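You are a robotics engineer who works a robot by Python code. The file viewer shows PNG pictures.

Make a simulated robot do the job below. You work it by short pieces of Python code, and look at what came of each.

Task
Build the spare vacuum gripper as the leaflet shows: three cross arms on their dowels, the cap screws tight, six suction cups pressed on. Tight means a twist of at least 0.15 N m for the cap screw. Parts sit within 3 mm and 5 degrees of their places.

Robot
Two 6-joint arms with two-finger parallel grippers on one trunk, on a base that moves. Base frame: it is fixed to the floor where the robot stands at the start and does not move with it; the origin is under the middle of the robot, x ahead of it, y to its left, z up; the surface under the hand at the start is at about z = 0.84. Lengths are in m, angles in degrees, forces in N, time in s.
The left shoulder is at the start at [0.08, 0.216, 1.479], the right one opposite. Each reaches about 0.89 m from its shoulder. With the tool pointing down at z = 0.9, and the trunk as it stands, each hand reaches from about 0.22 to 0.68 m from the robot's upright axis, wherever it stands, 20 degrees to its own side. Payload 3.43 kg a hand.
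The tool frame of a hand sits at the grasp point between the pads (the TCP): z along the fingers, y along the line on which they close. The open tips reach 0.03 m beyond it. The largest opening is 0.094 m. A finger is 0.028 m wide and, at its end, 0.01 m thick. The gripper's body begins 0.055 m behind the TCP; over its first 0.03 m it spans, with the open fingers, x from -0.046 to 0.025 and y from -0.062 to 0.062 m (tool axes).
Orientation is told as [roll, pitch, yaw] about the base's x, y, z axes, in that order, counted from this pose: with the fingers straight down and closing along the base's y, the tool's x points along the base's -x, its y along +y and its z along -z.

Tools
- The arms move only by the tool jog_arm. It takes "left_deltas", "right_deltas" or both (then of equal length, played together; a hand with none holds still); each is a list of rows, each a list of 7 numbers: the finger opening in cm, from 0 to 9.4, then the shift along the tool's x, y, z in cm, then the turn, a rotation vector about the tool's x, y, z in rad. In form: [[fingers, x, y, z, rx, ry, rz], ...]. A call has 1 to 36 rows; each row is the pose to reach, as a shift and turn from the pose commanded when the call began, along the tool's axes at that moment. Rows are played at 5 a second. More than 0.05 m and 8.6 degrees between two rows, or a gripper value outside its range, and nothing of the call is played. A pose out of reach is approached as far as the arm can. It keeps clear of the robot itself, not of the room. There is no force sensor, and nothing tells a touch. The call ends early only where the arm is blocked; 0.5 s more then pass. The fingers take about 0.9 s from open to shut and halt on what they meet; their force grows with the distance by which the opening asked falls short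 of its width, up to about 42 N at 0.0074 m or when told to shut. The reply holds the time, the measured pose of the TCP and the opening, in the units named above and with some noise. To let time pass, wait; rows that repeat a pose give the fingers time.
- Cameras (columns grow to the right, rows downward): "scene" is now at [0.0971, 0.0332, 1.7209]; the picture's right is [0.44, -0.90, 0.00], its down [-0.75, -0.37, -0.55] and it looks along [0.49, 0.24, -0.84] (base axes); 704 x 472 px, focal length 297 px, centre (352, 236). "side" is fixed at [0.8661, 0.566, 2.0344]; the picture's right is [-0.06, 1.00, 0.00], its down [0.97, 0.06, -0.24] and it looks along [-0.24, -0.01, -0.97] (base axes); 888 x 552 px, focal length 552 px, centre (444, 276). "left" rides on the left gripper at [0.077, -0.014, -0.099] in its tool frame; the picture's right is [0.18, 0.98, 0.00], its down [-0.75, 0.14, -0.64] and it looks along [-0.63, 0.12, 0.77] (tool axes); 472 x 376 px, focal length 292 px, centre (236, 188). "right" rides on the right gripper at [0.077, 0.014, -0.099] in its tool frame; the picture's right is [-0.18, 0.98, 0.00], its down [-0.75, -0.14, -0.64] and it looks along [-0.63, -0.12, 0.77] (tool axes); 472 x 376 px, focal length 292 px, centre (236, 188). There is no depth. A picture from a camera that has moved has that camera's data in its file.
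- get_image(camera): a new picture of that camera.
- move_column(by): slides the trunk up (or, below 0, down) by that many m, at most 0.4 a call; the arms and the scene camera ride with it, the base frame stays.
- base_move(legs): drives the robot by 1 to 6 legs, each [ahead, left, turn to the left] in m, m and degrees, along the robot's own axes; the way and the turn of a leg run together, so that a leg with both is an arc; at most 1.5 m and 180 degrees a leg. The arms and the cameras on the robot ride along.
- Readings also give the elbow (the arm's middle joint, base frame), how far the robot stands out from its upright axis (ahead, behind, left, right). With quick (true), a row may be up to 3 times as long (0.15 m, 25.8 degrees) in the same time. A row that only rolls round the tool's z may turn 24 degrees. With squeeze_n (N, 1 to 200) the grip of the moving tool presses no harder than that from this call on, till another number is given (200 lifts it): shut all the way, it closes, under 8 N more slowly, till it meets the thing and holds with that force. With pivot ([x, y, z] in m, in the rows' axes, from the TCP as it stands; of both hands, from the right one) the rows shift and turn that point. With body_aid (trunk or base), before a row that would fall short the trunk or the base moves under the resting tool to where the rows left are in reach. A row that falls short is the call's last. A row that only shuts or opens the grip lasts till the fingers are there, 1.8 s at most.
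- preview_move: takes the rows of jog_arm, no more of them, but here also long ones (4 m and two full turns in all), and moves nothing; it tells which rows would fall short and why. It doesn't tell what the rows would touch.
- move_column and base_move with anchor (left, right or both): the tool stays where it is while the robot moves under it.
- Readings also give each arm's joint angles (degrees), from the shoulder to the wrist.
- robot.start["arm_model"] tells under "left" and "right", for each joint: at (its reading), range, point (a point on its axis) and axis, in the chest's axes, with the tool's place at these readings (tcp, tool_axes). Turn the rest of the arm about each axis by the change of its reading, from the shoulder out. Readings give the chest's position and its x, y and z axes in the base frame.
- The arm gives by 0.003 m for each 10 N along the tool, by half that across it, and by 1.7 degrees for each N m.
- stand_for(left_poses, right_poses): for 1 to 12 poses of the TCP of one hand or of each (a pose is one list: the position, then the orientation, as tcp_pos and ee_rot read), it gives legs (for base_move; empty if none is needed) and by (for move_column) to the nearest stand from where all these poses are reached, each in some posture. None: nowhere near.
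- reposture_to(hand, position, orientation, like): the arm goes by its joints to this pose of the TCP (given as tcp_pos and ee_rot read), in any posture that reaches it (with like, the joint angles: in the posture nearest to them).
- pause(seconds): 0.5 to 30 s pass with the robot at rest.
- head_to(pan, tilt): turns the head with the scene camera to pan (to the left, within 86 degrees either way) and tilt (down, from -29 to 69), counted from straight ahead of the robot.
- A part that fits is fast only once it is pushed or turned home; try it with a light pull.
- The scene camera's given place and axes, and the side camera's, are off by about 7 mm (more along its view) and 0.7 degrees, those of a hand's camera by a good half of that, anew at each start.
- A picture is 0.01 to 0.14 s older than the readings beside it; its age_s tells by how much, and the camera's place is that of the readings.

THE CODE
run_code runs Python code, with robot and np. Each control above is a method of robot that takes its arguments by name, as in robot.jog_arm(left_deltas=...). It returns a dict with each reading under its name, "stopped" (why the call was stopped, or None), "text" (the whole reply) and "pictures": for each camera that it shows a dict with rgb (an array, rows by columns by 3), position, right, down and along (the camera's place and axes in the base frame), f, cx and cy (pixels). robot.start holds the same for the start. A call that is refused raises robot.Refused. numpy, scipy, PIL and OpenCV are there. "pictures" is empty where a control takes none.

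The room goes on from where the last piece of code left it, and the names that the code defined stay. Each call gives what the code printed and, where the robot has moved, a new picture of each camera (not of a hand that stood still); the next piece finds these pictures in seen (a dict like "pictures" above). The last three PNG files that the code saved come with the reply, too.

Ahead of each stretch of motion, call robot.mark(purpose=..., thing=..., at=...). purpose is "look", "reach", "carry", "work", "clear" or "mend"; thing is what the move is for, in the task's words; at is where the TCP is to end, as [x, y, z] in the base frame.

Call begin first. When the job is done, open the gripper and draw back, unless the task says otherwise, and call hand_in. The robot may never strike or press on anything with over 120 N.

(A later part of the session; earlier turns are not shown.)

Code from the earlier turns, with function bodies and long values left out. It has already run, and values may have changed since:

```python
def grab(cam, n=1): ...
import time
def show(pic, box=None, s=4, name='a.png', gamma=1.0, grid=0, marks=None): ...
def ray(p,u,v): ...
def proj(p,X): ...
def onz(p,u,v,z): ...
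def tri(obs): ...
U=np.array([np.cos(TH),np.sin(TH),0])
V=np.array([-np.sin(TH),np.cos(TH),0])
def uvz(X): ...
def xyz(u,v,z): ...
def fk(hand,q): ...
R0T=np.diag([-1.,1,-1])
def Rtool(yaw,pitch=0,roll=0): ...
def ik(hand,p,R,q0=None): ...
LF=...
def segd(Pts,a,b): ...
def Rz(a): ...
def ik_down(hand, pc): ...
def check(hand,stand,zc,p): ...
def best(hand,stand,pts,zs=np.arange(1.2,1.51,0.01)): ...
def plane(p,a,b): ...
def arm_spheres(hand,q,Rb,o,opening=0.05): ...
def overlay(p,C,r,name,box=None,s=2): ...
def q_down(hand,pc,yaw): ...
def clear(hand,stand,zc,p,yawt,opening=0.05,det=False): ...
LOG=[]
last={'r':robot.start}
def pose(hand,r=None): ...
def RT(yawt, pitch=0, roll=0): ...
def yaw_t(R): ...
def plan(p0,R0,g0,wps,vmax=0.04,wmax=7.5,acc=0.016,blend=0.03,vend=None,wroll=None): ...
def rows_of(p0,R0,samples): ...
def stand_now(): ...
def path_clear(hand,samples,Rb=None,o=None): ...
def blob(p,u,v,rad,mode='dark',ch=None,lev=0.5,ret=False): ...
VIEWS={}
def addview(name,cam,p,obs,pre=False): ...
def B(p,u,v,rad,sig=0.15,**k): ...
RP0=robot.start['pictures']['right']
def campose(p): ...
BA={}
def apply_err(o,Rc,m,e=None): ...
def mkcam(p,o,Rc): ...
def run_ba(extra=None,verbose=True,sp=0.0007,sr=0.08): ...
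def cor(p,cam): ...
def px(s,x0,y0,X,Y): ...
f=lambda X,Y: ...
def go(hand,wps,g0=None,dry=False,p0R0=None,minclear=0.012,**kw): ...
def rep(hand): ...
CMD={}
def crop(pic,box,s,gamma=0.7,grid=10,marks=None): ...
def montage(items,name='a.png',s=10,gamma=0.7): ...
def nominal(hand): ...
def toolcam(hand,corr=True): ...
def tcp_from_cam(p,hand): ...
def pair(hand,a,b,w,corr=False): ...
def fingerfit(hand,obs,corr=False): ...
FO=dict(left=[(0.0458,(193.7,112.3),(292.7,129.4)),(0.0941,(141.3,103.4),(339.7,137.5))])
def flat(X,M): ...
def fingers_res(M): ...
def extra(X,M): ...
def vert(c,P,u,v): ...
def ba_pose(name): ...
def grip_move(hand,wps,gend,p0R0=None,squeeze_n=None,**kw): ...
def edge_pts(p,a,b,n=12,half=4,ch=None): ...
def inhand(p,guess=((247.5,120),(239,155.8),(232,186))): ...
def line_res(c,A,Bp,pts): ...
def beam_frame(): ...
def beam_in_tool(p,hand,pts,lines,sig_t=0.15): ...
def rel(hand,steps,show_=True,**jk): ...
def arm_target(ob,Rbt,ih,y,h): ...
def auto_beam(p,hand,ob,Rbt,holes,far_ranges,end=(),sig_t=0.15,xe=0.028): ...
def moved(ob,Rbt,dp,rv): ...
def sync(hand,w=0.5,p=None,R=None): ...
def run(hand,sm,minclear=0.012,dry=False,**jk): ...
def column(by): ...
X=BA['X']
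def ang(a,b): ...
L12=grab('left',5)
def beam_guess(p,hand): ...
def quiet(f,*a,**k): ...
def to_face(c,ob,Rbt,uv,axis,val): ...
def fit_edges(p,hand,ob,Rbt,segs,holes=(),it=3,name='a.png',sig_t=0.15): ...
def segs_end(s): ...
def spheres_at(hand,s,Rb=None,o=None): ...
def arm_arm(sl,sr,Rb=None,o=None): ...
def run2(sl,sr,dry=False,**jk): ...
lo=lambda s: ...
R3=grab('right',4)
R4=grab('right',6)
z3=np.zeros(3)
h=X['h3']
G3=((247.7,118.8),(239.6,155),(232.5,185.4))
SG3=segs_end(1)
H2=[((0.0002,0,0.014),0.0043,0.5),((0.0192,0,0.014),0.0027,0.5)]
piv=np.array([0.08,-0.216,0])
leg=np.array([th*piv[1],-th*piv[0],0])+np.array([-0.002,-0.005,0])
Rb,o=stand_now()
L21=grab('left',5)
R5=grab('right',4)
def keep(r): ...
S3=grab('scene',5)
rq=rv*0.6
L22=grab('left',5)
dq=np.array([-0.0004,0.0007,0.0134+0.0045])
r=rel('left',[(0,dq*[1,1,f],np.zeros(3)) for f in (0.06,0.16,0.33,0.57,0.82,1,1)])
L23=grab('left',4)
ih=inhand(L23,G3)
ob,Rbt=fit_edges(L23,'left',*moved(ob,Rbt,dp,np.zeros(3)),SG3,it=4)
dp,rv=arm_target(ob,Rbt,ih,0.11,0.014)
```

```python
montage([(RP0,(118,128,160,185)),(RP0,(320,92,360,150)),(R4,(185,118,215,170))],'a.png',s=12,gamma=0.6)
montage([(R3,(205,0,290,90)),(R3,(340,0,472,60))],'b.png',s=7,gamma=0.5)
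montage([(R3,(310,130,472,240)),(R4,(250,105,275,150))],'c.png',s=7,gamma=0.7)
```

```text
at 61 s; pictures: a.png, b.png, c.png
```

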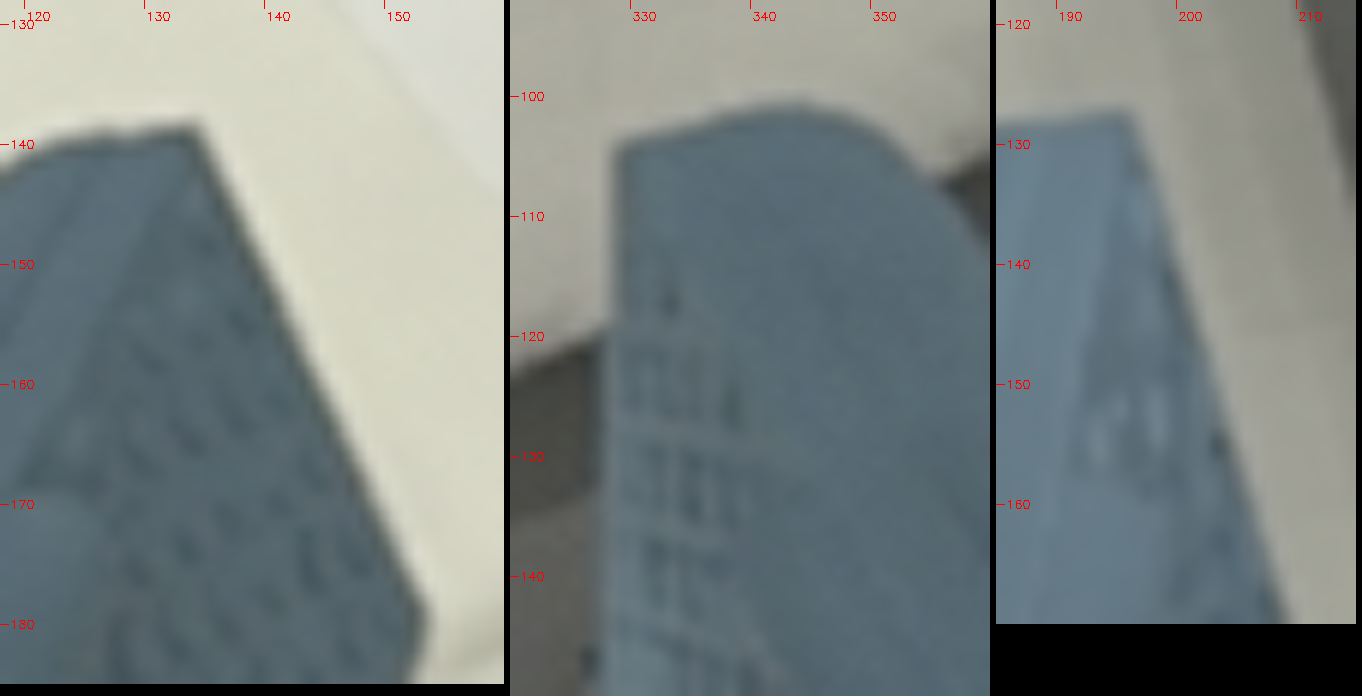

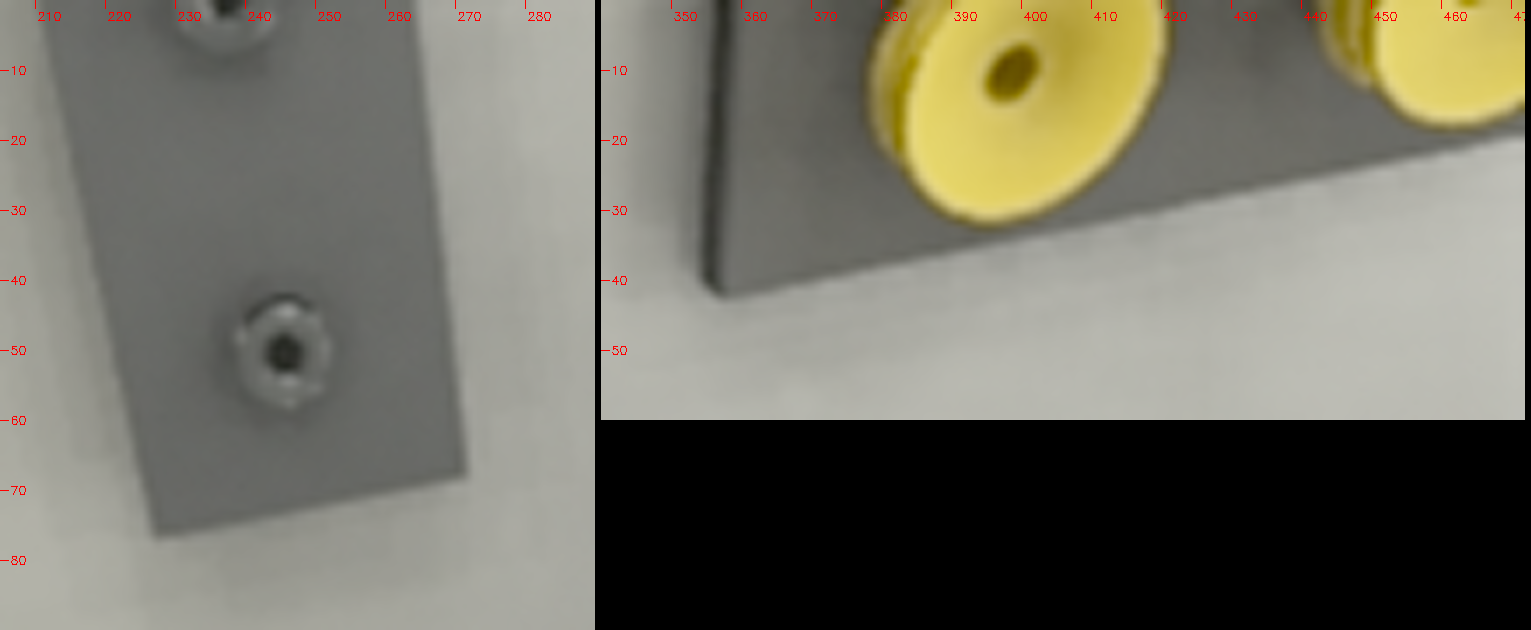

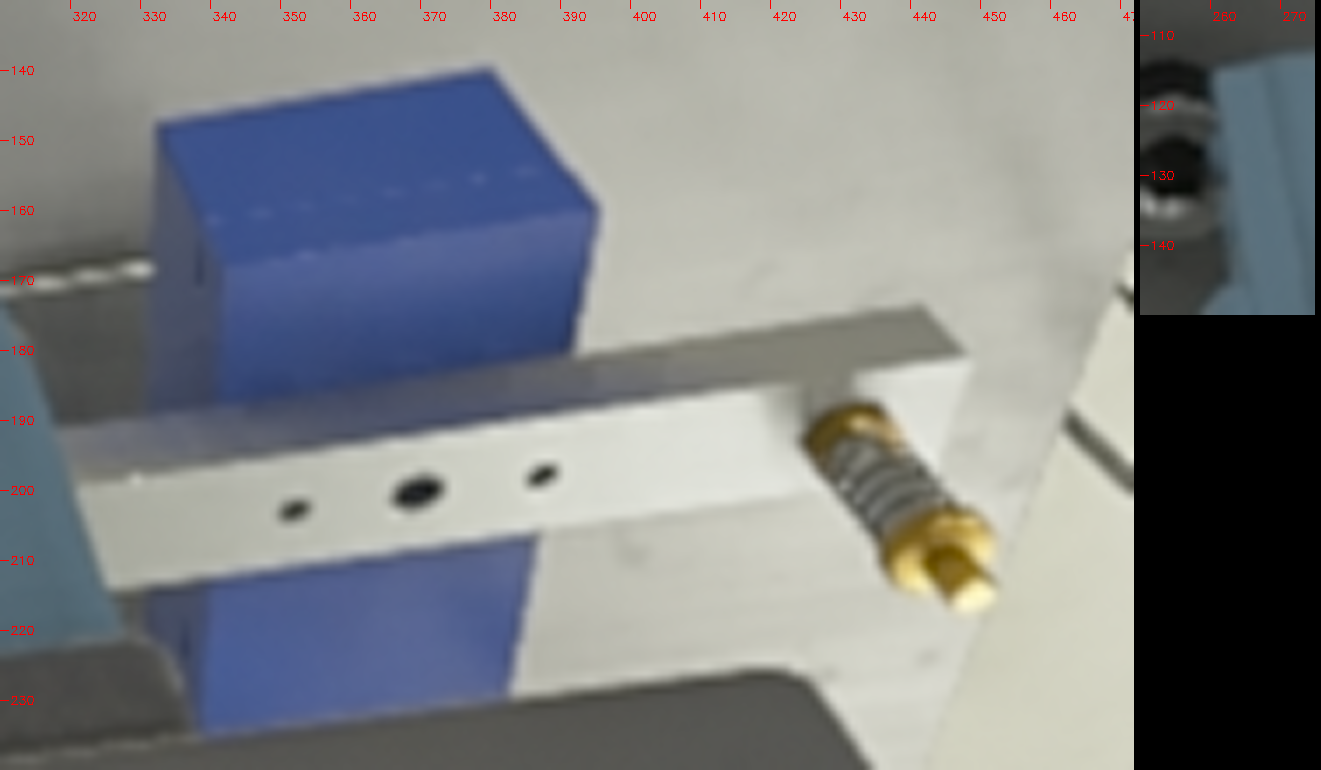

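```python
FO['right']=[(0.0299,(196.2,127.1),(260.3,114.9)),(0.094,(134.3,138.0),(328.5,104.0))]
print(fingerfit('right',FO['right']))
addview('R3','right',R3,dict(s3=(245.4,50.8,0.3),blk_fl=(226.8,76.9,0.3),blk_nl=(271.8,68.2,0.3),c_f3=B(R3,398.7,10.4,3.7,0.25),tray_fl=(357.4,42.6,0.3),
   p1=B(R3,369.7,200.3,3,0.15),p1f=B(R3,352,202.8,1.9,0.2),p1n=B(R3,387.5,197.8,1.9,0.2),beam_nr=(395.8,159.4,0.4),beam_fr=(341.8,168,0.5)))
addview('R4','right',R4,dict(s2=(240.1,47.1,0.25),s3=(254.1,129.0,0.35),blk_fl=(222.8,162.7,0.3)))
c=cor(R5,'right');mk=[proj(c,X[k]) for k in ('s3','c_f3','tray_fl')]+[proj(c,X['h1']+[0,0,0.014]+U*d) for d in (-0.019,0,0.019)];print(np.round(mk,1))
addview('R5','right',R5,dict(c_f3=B(R5,*mk[1],3.4,0.3),p1n=B(R5,*mk[3],1.8,0.2),p1=B(R5,*mk[4],2.8,0.15),p1f=B(R5,*mk[5],1.8,0.2),s3=B(R5,*mk[0],2.6,0.5)))
VIEWS['D0']['obs']['blk_nl']=(np.array([288.9,343.0]),0.5);VIEWS['D0']['obs']['blk_fl']=(np.array([292.6,366.3]),0.6)
addview('L12','left',L12,dict(s3=(40.0,173.3,0.4),blk_fl=(76.7,191.7,0.3),blk_nl=(68.4,149.3,0.5),beam_fr=(167.0,155.4,0.3),beam_nr=(170.8,60.3,0.4),p2=B(L12,431.8,168.8,7,0.15),tray_fl=(57.7,21,0.5)))
def extra(X,M):
    out=list(np.r_[flat(X,M),fingers_res(M)])
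    for a,b in (('p1','h1'),('p2','h2'),('p3','h3')):
        if a in X: out+=list((X[a]-X[b]-[0,0,0.014])/0.0003)
    if 'p1n' in X: out+=[(np.linalg.norm(X['p1n']-X['p1f'])-0.038)/0.0001,(X['p1n'][2]-X['p1'][2])/0.0001,(X['p1f'][2]-X['p1'][2])/0.0001]
    out+=[(X['blk_fl'][2]-X['blk_nl'][2])/0.0002]
    return np.array(out)
addview('L22','left',L22,dict(p2=B(L22,11.5,103.7,8.5,0.15),beam_nl=(328.2,92.8,0.4)))
t=time.time();run_ba(extra);X=BA['X'];print(time.time()-t)
for k in ('h1','h2','h3','s1','s2','s3','blk_fl','blk_nl','c_n1','c_n2','c_n3','c_f1','c_f2','c_f3','tray_fl'): print(k,uvz(X[k]),np.round(BA['sd'][k],1))
print(fingerfit('right',FO['right'],True))
```

```text
(array([ 0.0132, -0.0016,  0.03  ,  0.0009]), array([-0.27, -0.27, -0.06,  0.85,  0.13, -0.58,  0.19, -0.03]))
[[249.1  43. ]
 [395.3   5. ]
 [355.4  38. ]
 [384.5 185.8]
 [367.4 188.1]
 [350.6 190.4]]
side mm [ 5.3  0.4 -0. ] +- [2.6 3.6 1.4] deg [ 0.29 -0.24 -0.71] +- [0.18 0.13 0.06]
scene mm [-6.1 -4.  15.2] +- [2.5 2.8 1.4] deg [ 0.39 -0.25  0.15] +- [0.17 0.15 0.11]
left mm [-1.5 -0.3  2.2] +- [0.3 0.8 0.7] deg [ 0.19 -0.   -0.09] +- [0.18 0.11 0.08]
right mm [ 0. -1. -1.] +- [0.5 0.9 0.8] deg [-0.13  0.5   0.29] +- [0.17 0.16 0.1 ]
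pre [ 0.9 -1.   0.2  0.  -0.1  0. ]
D0 rms 0.34 worst tray_fl [-1.11  0.17] E [ 0.  0. -0.] [-0.  0.  0.]
S0 rms 0.26 worst tray_nl [-0.11 -0.51] E [-0.1 -0.   0.1] [-0.02  0.01  0.  ]
R0 rms 0.18 worst s2 [0.11 0.33] E [ 0.1 -0.   0.3] [ 0.01 -0.04  0.  ]
L2 rms 0.10 worst beam_fr [-0.06 -0.16] E [-0.5  0.1  0.3] [ 0.    0.01 -0.  ]
S2 rms 0.25 worst tray_fl [0.57 0.08] E [-0.3 -0.1  0.4] [-0.   -0.01  0.01]
L3 rms 0.05 worst a1f [ 0.02 -0.07] E [ 0.2  0.1 -0.3] [-0.  0. -0.]
L5 rms 0.13 worst d3n [-0.19 -0.03] E [-0.5  0.2 -0.9] [-0.01  0.02  0.02]
L7 rms 0.02 worst h1 [ 0.01 -0.02] E [ 0.1 -0.3 -1. ] [ 0.01  0.02 -0.08]
L8 rms 0.04 worst h1 [-0.02  0.05] E [ 0.5 -0.1  0.9] [-0.05 -0.04  0.09]
L10 rms 0.02 worst a3n [-0.02 -0.02] E [0.2 0.1 0.5] [ 0.01 -0.01 -0.03]
R3 rms 0.27 worst beam_nr [0.25 0.4 ] E [-0.6 -0.4 -0.2] [0.01 0.02 0.05]
R4 rms 0.13 worst s3 [0.03 0.18] E [-0.1  0.2  0.1] [ 0.    0.   -0.01]
R5 rms 0.28 worst s3 [-0.39 -0.08] E [-0.  -0.4  0.1] [-0.05  0.03 -0.01]
L12 rms 0.28 worst tray_fl [ 0.1  -0.57] E [ 0.3  0.6 -0.4] [0.04 0.02 0.07]
L22 rms 0.07 worst beam_nl [0.01 0.1 ] E [ 0.3 -0.3  0.4] [-0.01 -0.02 -0.02]
32.49783992767334
h1 [0.6946 0.1351 0.9453] [0.4 0.4 0.8]
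h2 [0.6938 0.245  0.9453] [0.4 0.3 0.8]
h3 [0.6932 0.3551 0.9453] [0.4 0.4 0.8]
s1 [ 0.8064 -0.1145  0.8838] [0.9 0.6 1.1]
s2 [ 0.8059 -0.0696  0.8838] [0.5 0.6 1.1]
s3 [ 0.8058 -0.0245  0.8838] [0.5 0.5 1. ]
blk_fl [0.8301 0.0002 0.8761] [0.6 0.5 1. ]
blk_nl [0.7809 0.0004 0.876 ] [0.6 0.5 1. ]
c_n1 [ 0.5966 -0.1411  0.8764] [0.8 0.6 1.1]
c_n2 [ 0.5963 -0.086   0.8763] [0.7 0.7 1.1]
c_n3 [ 0.596  -0.0311  0.8764] [0.7 0.6 1.1]
c_f1 [ 0.6567 -0.1406  0.8764] [0.7 0.5 1.1]
c_f2 [ 0.6563 -0.0856  0.8764] [0.6 0.6 1.1]
c_f3 [ 0.6558 -0.0306  0.8764] [0.6 0.5 1.1]
tray_fl [ 0.6846 -0.0011  0.8522] [0.6 0.5 1.1]
(array([0.014 , 0.    , 0.0298, 0.0009]), array([-0.13, -0.2 ,  0.04,  0.76,  0.04, -0.3 ,  0.04, -0.27]))
at 61 s; pictures: none, as the robot has not moved
```

```python
QL={}
def q_any(hand,p,R,Rb,o):
    M=Rb.T@R@R0T;pc=Rb.T@(p-o)
    if M[2,2]>np.cos(np.radians(1.5)):
        return q_down(hand,pc,np.degrees(np.arctan2(M[1,0],M[0,0])))
    w=pc-0.205*(Rb.T@R)[:,2]
    q0=q_down(hand,w-[0,0,0.205],np.degrees(np.arctan2(M[1,0],M[0,0])))
    if q0 is None: return None
    q,e=ik(hand,pc,Rb.T@R,q0)
    return q if e<2 else None
def spheres_at(hand,s,Rb=None,o=None):
    if Rb is None: Rb,o=stand_now()
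    return arm_spheres(hand,q_any(hand,s[0],s[1],Rb,o),Rb,o,s[2])
def path_clear(hand,samples,Rb=None,o=None):
    if Rb is None: Rb,o=stand_now()
    out=[]
    for p,R,g in samples:
        q=q_any(hand,p,R,Rb,o)
        if q is None: out.append((-1,0,0,0,0));continue
        C,r=arm_spheres(hand,q,Rb,o,g)
        d=np.linalg.norm(C[:,None]-LF[None],axis=2).min(1)-r
        out.append((d.min(),d.argmin(),q[3],q[5],q[6]))
    out=np.array(out);i=out[:,0].argmin()
    return dict(n=len(samples),clear=float(round(out[i,0],3)),row=int(i),sph=int(out[i,1]),elbow=(round(out[:,2].min()),round(out[:,2].max())),q6min=float(round(out[:,3].min(),1)),q7=(round(out[:,4].min()),round(out[:,4].max())))
Rp=RT(-38,pitch=-47);tc=toolcam('left')
cam_at=xyz(0.335,0.46,1.10);pp=cam_at-Rp@tc['position']
cv=mkcam(tc,cam_at,Rp@np.array([tc['right'],tc['down'],tc['along']]).T)
print(uvz(pp),Rp[:,2])
print(np.round([proj(cv,xyz(u,v,z)) for u,v,z in [(0.628,0.355,1.0),(0.693,0.355,0.965),(0.758,0.355,1.0),(0.628,0.245,1.0),(0.693,0.245,0.965),(0.628,0.135,1.0),(0.693,0.135,0.965),(0.758,0.135,1.0)]]))
Rb,o=stand_now();print(q_any('left',pp,Rp,Rb,o))
for yw in (-60,0,90,150): print(yw,arm_arm((pp,Rp,0.094),(xyz(0.628,0.355,1.03),RT(yw),0.05)))
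p0,Rr=CMD['left'];print(uvz(p0));ps=p0+[0,0,0.004]
sl=[(p0+(ps-p0)*0.8,Rr,0),(ps,Rr,0),(ps,Rr,0.046)]
sl+=plan(ps,Rr,0.046,[(ps+[0,0,0.05]-0.003*V,Rr,0.046),(xyz(0.57,0.345,1.045),RT(-8,pitch=-10),0.05),(pp,Rp,0.094)],blend=0.025,vmax=0.04,wmax=8)
s3=X['s3'];hs=np.r_[s3[:2],0.932]-0.004*V
sr=[(*CMD['right'],0.03)]*4+plan(*CMD['right'],0.03,[(hs+[0,0,0.05],RT(90.3),0.03),(hs,RT(90.3),0.03)],vmax=0.025,vend=0.003)
run2(sl,sr,dry=True)
```

```text
[0.4414 0.3969 1.0892] [ 0.6846 -0.2573 -0.682 ]
[[304. 122.]
 [323. 111.]
 [332. 150.]
 [219. 125.]
 [247. 115.]
 [157. 127.]
 [189. 118.]
 [209. 148.]]
[ 15.5019 -39.6265   0.     140.6111  40.899  -77.435  -61.5062]
-60 0.0932280641830768
0 0.06724993332418636
90 0.08324467353611495
150 0.09855367669664424
[0.695  0.3554 0.9731]
{'n': 16, 'clear': 0.021, 'row': 3, 'sph': 41, 'elbow': (75, 141), 'q6min': -106.8, 'q7': (-62, 11)}
{'n': 16, 'clear': 0.411, 'row': 13, 'sph': 19, 'elbow': (48, 77), 'q6min': -112.5, 'q7': (-95, -95)}
arm-arm
0.248
left hand would fall short: row 16 (row 16: the arm would meet the robot's body; short by 0.004 m and 1.0 degrees; no clear posture reaches the last pose from here; it does with the base 0.071 m ahead and 0.071 to the left; it does with the tool turned by [-3.0, 12.0, -8.0] degrees about the base axes; with body_aid the robot looks for a place from which the rows are in reach)
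at 61 s; pictures: scene, side
```

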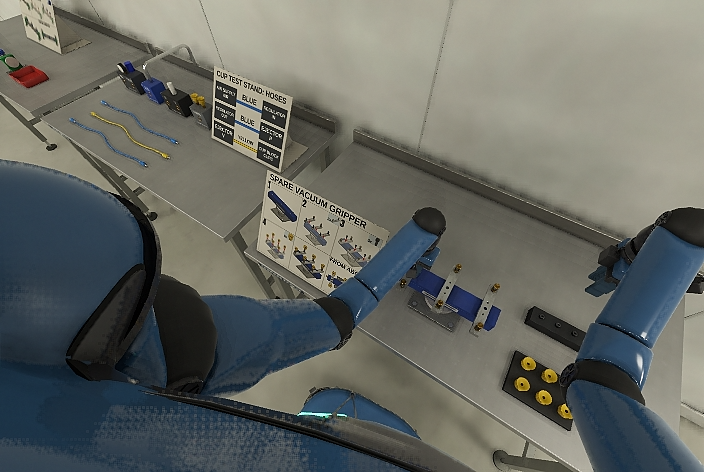

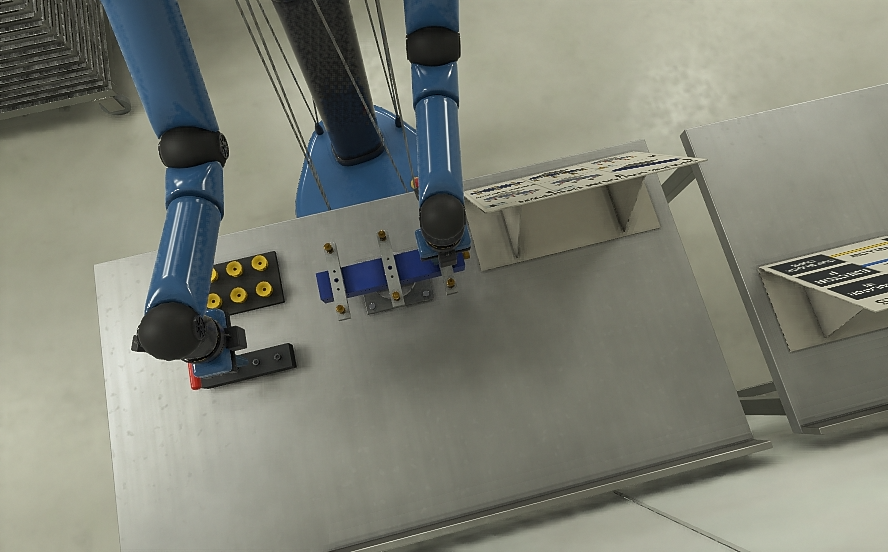

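```python
Rp=RT(-36,pitch=-52)
cam_at=xyz(0.358,0.445,1.075);pp=cam_at-Rp@tc['position']
cv=mkcam(tc,cam_at,Rp@np.array([tc['right'],tc['down'],tc['along']]).T)
print(uvz(pp),np.round([proj(cv,xyz(u,v,z)) for u,v,z in [(0.628,0.355,1.0),(0.693,0.355,0.965),(0.758,0.355,1.0),(0.628,0.245,1.0),(0.693,0.245,0.965),(0.628,0.135,1.0),(0.693,0.135,0.965),(0.758,0.135,1.0)]]).tolist())
for yw in (-60,0,90,150): print(yw,arm_arm((pp,Rp,0.094),(xyz(0.628,0.355,1.03),RT(yw),0.05)))
ps=p0+[0,0,0.0055]
sl=[(p0+(ps-p0)*0.8,Rr,0),(ps,Rr,0),(ps,Rr,0.046)]
sl+=plan(ps,Rr,0.046,[(ps+[0,0,0.05]-0.003*V,Rr,0.046),(xyz(0.57,0.345,1.045),RT(-10,pitch=-14),0.05),(pp,Rp,0.094)],blend=0.025,vmax=0.04,wmax=8)
def preview2(sl,sr):
    n=max(len(sl),len(sr));sl=sl+[sl[-1]]*(n-len(sl));sr=sr+[sr[-1]]*(n-len(sr))
    t=robot.preview_move(left_deltas=rows_of(*CMD['left'],sl),right_deltas=rows_of(*CMD['right'],sr))['text'];print(t);return 'every row is in reach' in t
if preview2(sl,sr):
    robot.mark(purpose='reach',thing='first cap screw',at=[s3[0],s3[1],0.907])
    r=run2(sl,sr)
    R6=grab('right',6);LV0=grab('left',6);sync('right',0.5,*tcp_from_cam(R6,'right'))
    show(R6,(150,0,330,200),6,'a.png',gamma=0.6,grid=10);show(LV0,(110,40,380,200),5,'b.png',gamma=0.8,grid=10)
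```

```text
[0.4669 0.3854 1.0749] [[304.0, 112.0], [325.0, 98.0], [331.0, 139.0], [209.0, 111.0], [241.0, 99.0], [141.0, 110.0], [178.0, 99.0], [200.0, 132.0]]
-60 0.08031445521899247
0 0.058091931525784894
90 0.062168080810072635
150 0.07665665626777975
every row is in reach
{'n': 16, 'clear': 0.021, 'row': 3, 'sph': 41, 'elbow': (75, 135), 'q6min': -105.8, 'q7': (-60, 11)}
{'n': 16, 'clear': 0.411, 'row': 13, 'sph': 19, 'elbow': (48, 77), 'q6min': -112.5, 'q7': (-95, -95)}
arm-arm
0.247
t 64.5 left uvz [0.4656 0.3839 1.0768] rot [0.3, -52.2, -18.8] yaw_t -36.2 open 0.0925 q [9.3, -39.1, 0.0, 135.8, 43.4, -66.1, -59.9] chest 1.5059
t 64.5 right uvz [ 0.8067 -0.0308  0.93  ] rot [0.1, -0.2, 107.8] yaw_t 90.4 open 0.0299 q [12.5, 32.0, 0.0, 49.7, 0.2, -81.8, -95.5] chest 1.5059
meas-cmd mm [ 0.5 -0.4 -1.5] deg [0.29 0.15 0.14]
at 65 s; pictures: scene, right, left, side, a.png, b.png
```

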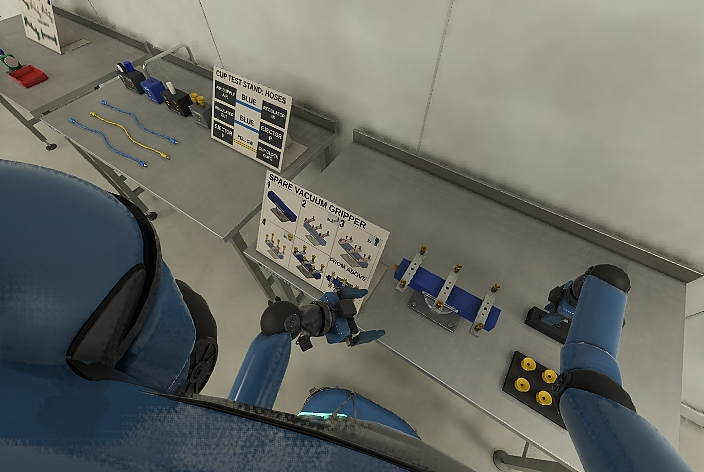

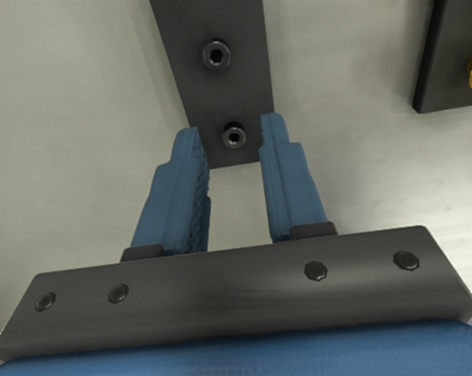

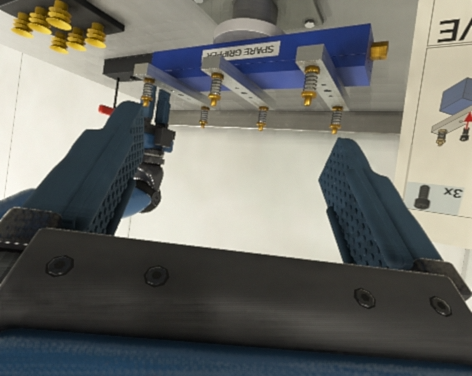

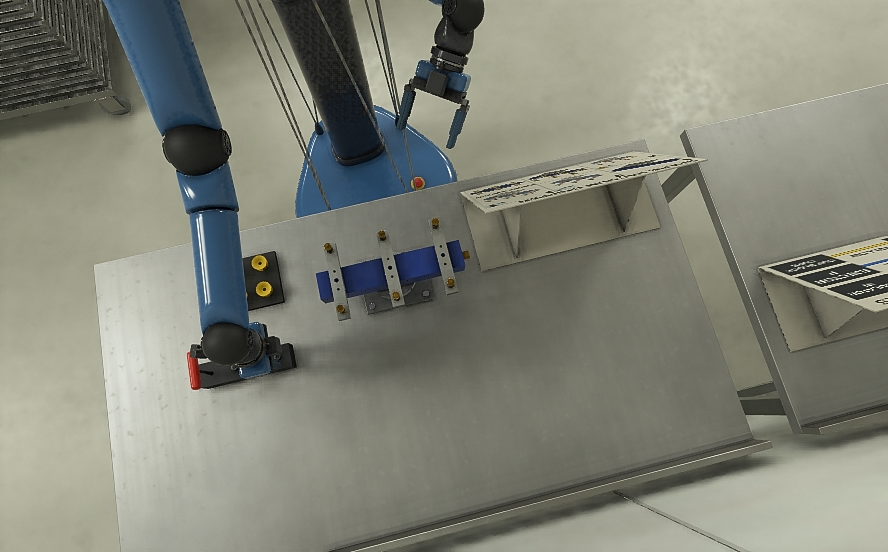

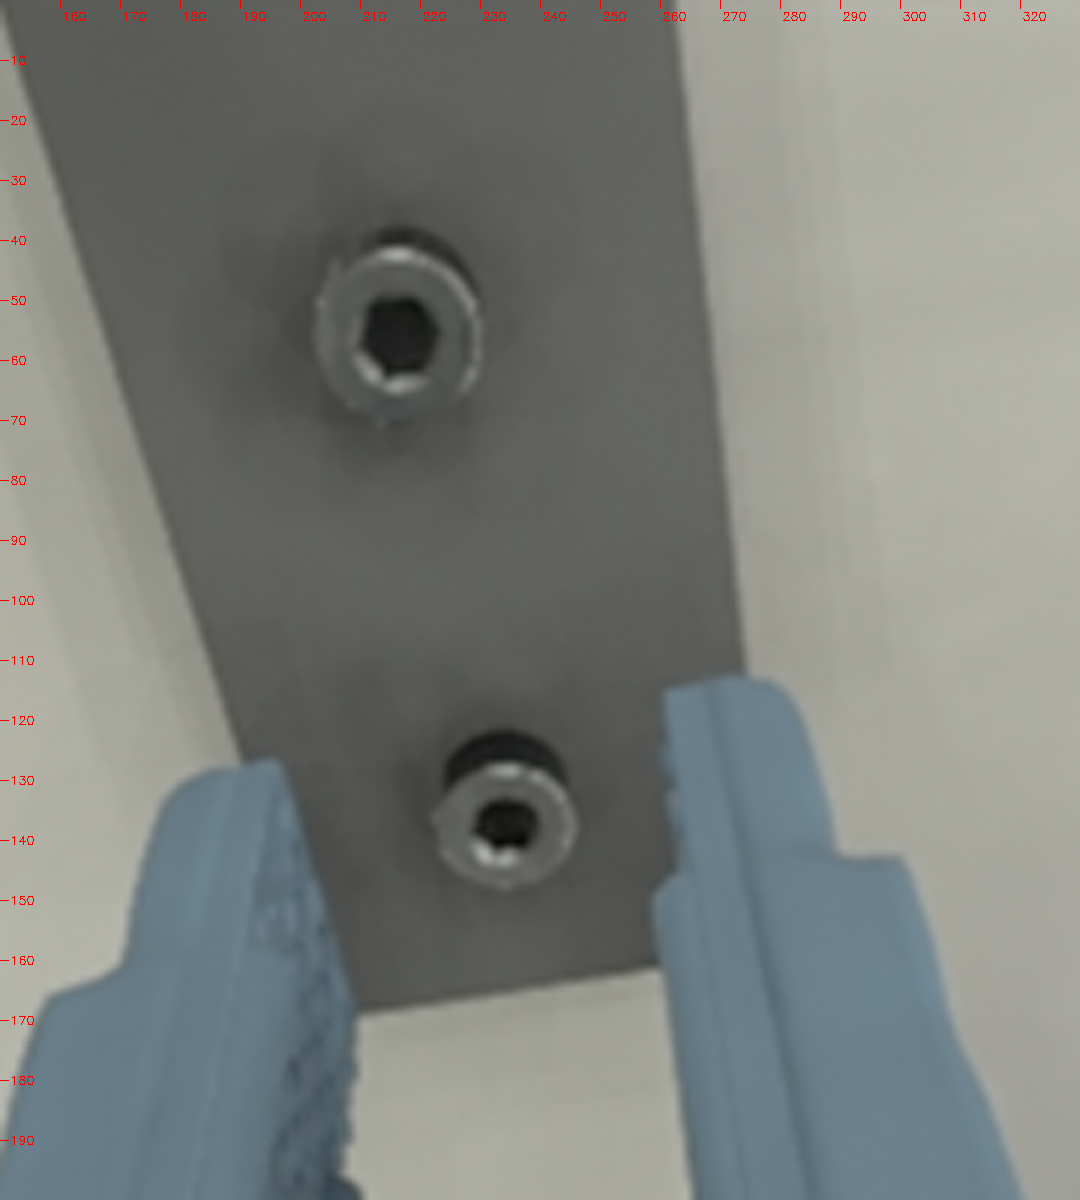

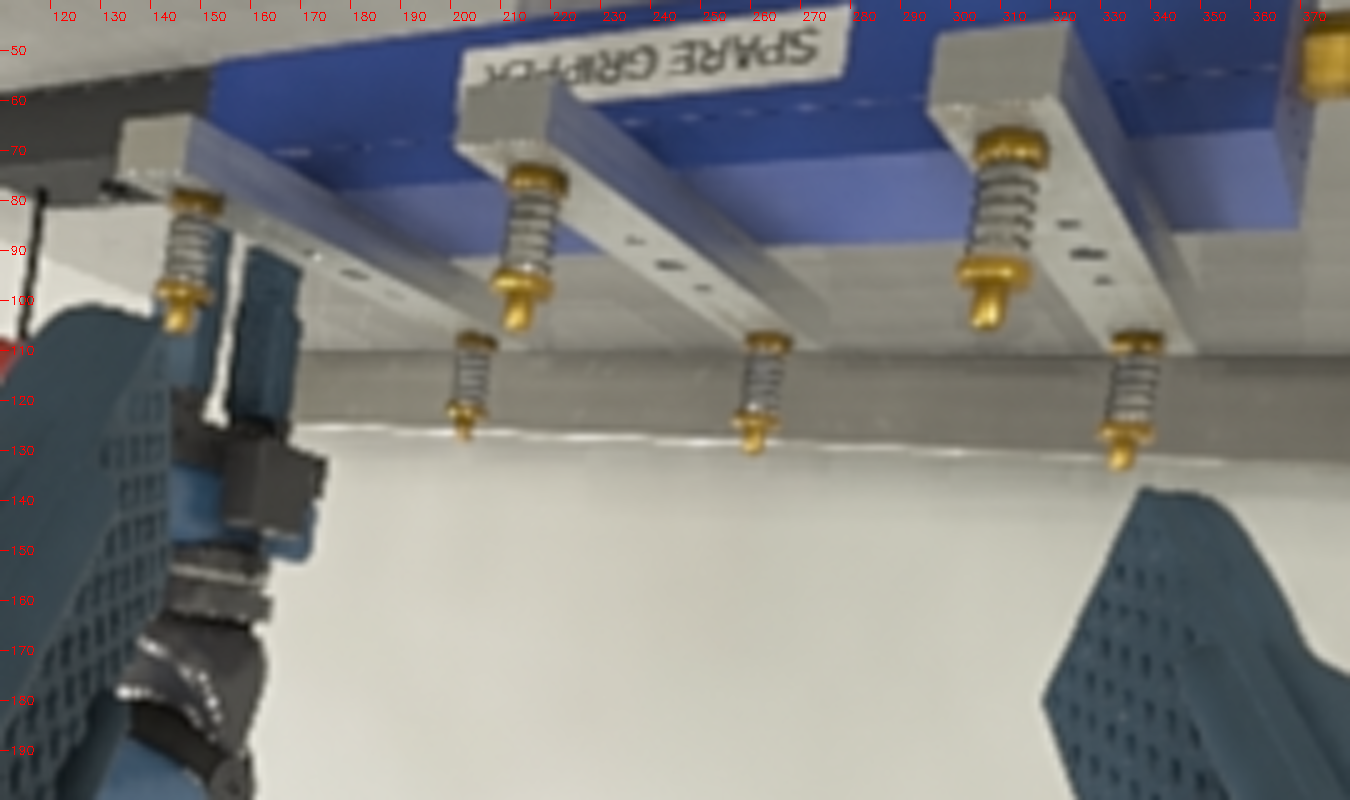

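```python
FO['right'][0]=(0.0299,(196.3,126.6),(260.6,114.8))
tcr=toolcam('right');t6,R6r=tcp_from_cam(R6,'right')
def tool_plane(c,uv,z):
    o,d=ray(c,*uv);return o+d*(z-o[2])/d[2]
for z in (0.044,0.046,0.048):
    a=tool_plane(tcr,(234.2,137.7),z);b=tool_plane(tcr,(216.3,55.3),z)
    print(z,a*1e3,b*1e3,np.linalg.norm(a-b))
e1=edge_pts(R6,(153,10),(188,118),half=3);e2=edge_pts(R6,(263,8),(273.5,105),half=3);e3=edge_pts(R6,(214,168.5),(255,161.7),half=3)
for z in (0.052,0.054,0.056):
    y1=np.array([tool_plane(tcr,q,z) for q in e1]);y2=np.array([tool_plane(tcr,q,z) for q in e2]);x3=np.array([tool_plane(tcr,q,z) for q in e3])
    print(z,y1[[0,-1],1],y2[[0,-1],1],y2[:,1].mean()-y1[:,1].mean(),x3[:,0].mean())
print('pred',R6r.T@(X['s3']-t6),R6r.T@(X['blk_fl']-t6))
def circ(c,ctr,r,R=np.eye(3),n=40,a0=0,a1=360):
    a=np.radians(np.linspace(a0,a1,n));return proj(c,np.array(ctr)+(np.c_[np.cos(a),np.sin(a),0*a]*r)@R.T)
a=tool_plane(tcr,(234.2,137.7),0.0465);b=tool_plane(tcr,(216.3,55.3),0.0465)
montage([(R6,(195,30,240,80),[circ(tcr,b,0.0065),circ(tcr,b+[0,0,0.008],0.0065)]),(R6,(212,112,257,160),[circ(tcr,a,0.0065),circ(tcr,a+[0,0,0.008],0.0065)])],'a.png',s=14,gamma=0.5)
montage([(LV0,(0,0,135,125))],'b.png',s=8,gamma=0.8)
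```

```text
0.044 [-3.5842 -0.0864 44.    ] [40.7874 -0.0959 44.    ] 0.0443716123663121
0.046 [-4.7326 -0.2941 46.    ] [40.2589 -0.3038 46.    ] 0.04499153133827642
0.048 [-5.881  -0.5019 48.    ] [39.7304 -0.5117 48.    ] 0.04561145031024074
0.052 [-0.0246 -0.0245] [0.0242 0.0242] 0.048777498882519955 -0.02813131933258457
0.054 [-0.0251 -0.0251] [0.0244 0.0243] 0.0494229047633188 -0.02954372787955141
0.056 [-0.0257 -0.0256] [0.0245 0.0244] 0.05006831064411765 -0.03095613642651825
pred [-0.0041  0.0004  0.0467] [-0.0286 -0.0241  0.0546]
at 65 s; pictures: a.png, b.png
```

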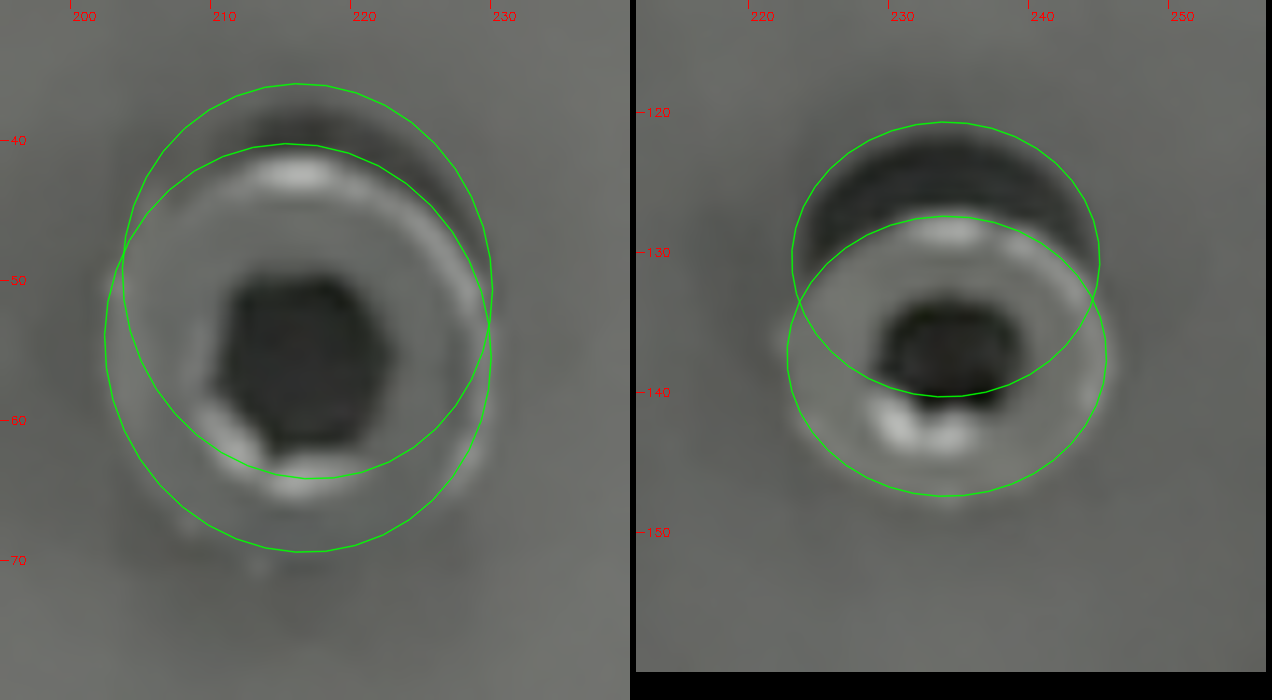

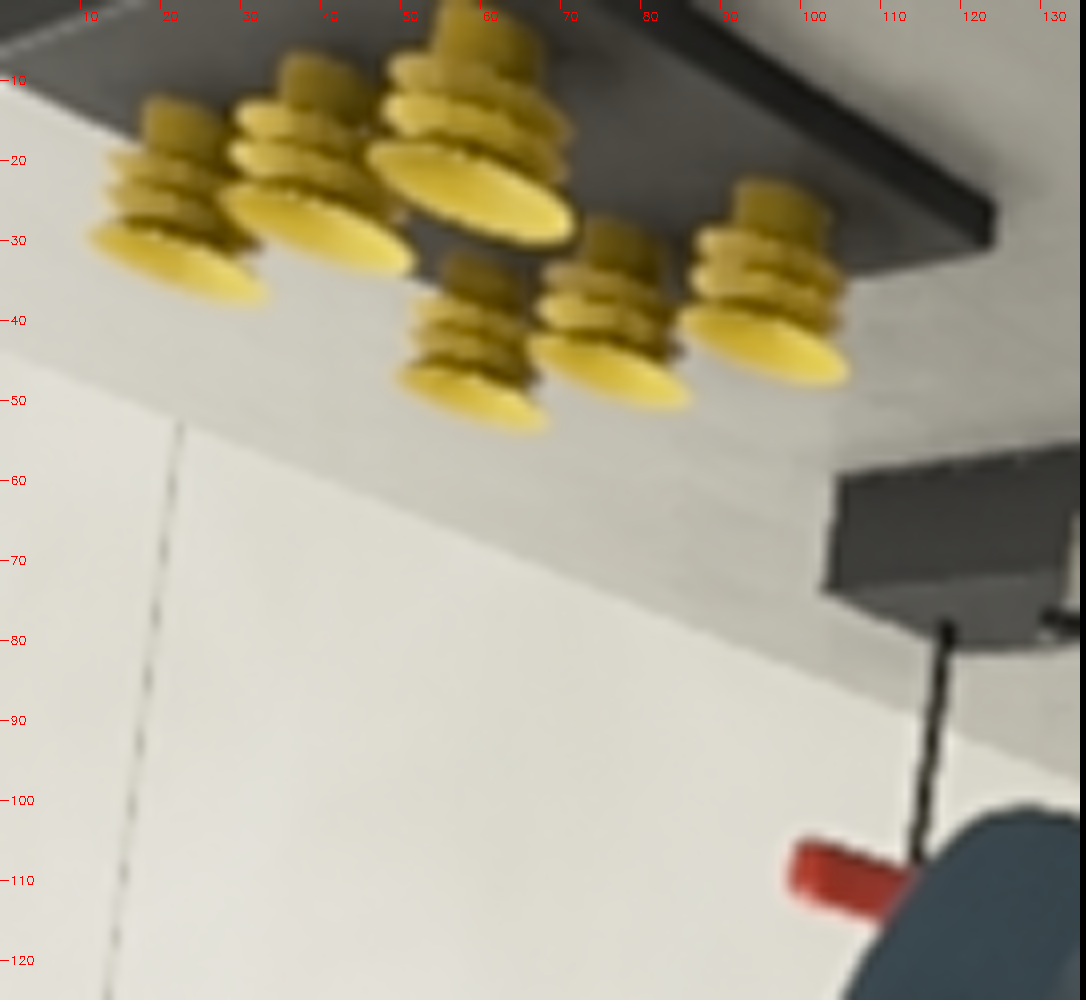

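```python
dq=np.array([-0.0049,-0.0003,0.0226])
r=rel('right',[(0.03,dq*[0.6,0.6,0.3],z3),(0.026,dq*[1,1,0.65],z3),(0.024,dq*[1,1,0.9],z3),(0.024,dq,z3),(0.024,dq,z3),(0,dq,z3)])
R7=grab('right',6);sync('right',0.3,*tcp_from_cam(R7,'right'))
montage([(R7,(170,30,310,220),[circ(tcr,[0,0,0.0237],0.0065),circ(tcr,[0.045,0,0.0237],0.0065)])],'a.png',s=6,gamma=0.5)
```

```text
t 66.3 right uvz [ 0.8048 -0.0253  0.9088] rot [-0.1, 0.3, 107.7] yaw_t 90.3 open 0.012 q [11.8, 33.5, 0.0, 42.9, -0.2, -76.3, -94.7] chest 1.5059
meas-cmd mm [-1.4 -1.2 -1. ] deg [-0.22 -0.25  0.08]
at 66 s; pictures: scene, right, side, a.png
```

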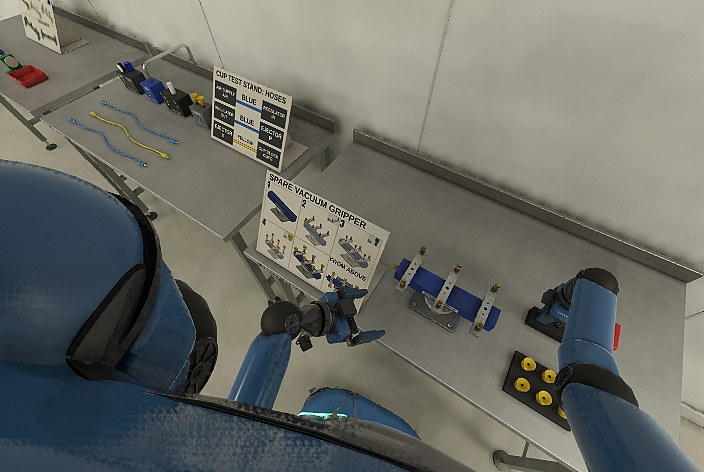

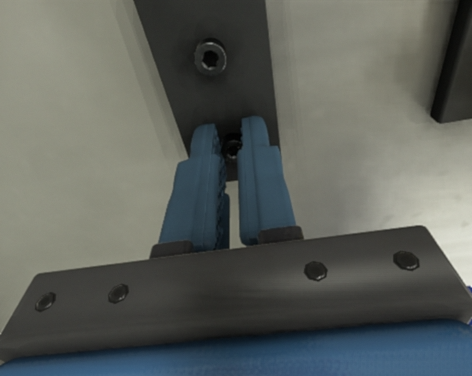

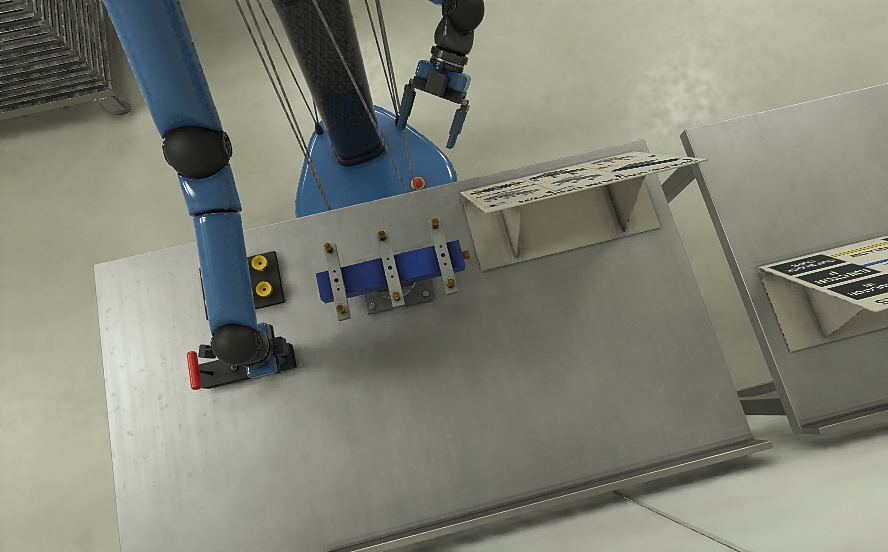

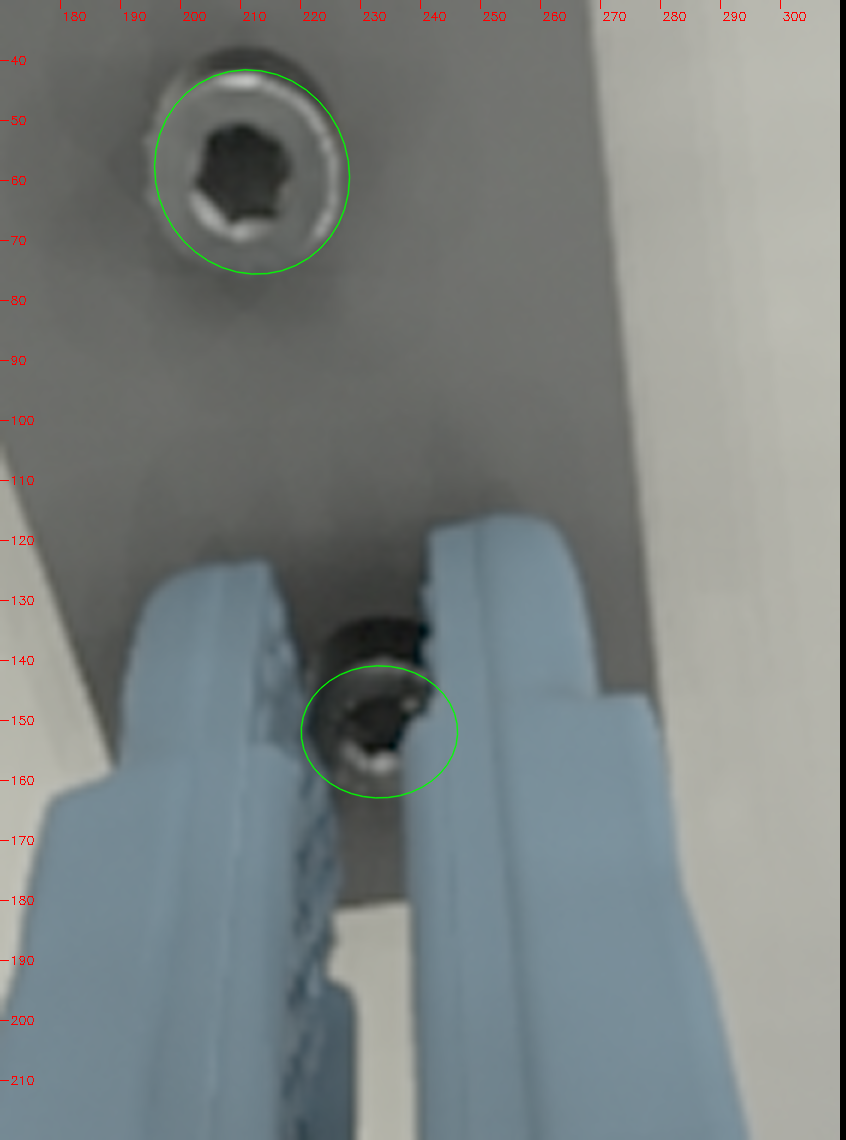

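```python
BY=ang('h1','h3')-90;h=X['h2']
p0,Rr=CMD['right']
hv=np.r_[h[:2],1.026]
sm=plan(p0,Rr,0,[(p0+[0,0,0.055],Rr,0),(xyz(0.785,0.02,1.02),RT(110),0),(xyz(0.712,0.135,1.038),RT(150),0),(hv+[0,0,0.006]-0.02*V,RT(176),0),(hv,RT(180+BY),0)],blend=0.02,vmax=0.042,wmax=8,acc=0.012,vend=0.003)
sm+=[sm[-1]]*2
robot.mark(purpose='carry',thing='first cap screw',at=[h[0],h[1],1.0])
r=run('right',sm)
R8=grab('right',6);LV1=grab('left',6);sync('right',0.3,*tcp_from_cam(R8,'right'))
show(R8,(0,0,472,260),3,'a.png',gamma=0.7,grid=20)
montage([(R8,(205,85,265,175)),(LV1,(215,75,280,165))],'b.png',s=10,gamma=0.6)
```

```text
{'n': 19, 'clear': 0.13, 'row': 16, 'sph': 32, 'elbow': (45, 93), 'q6min': -109.5, 'q7': (-152, -95)}
t 70.2 right uvz [0.694  0.2451 1.0269] rot [-0.3, 0.0, -162.3] yaw_t -179.7 open 0.012 q [-21.1, 20.5, 0.0, 85.6, 0.2, -106.0, -151.7] chest 1.5059
meas-cmd mm [0.8 0.3 1.1] deg [ 0.23  0.14 -0.07]
at 70 s; pictures: scene, right, side, a.png, b.png
```

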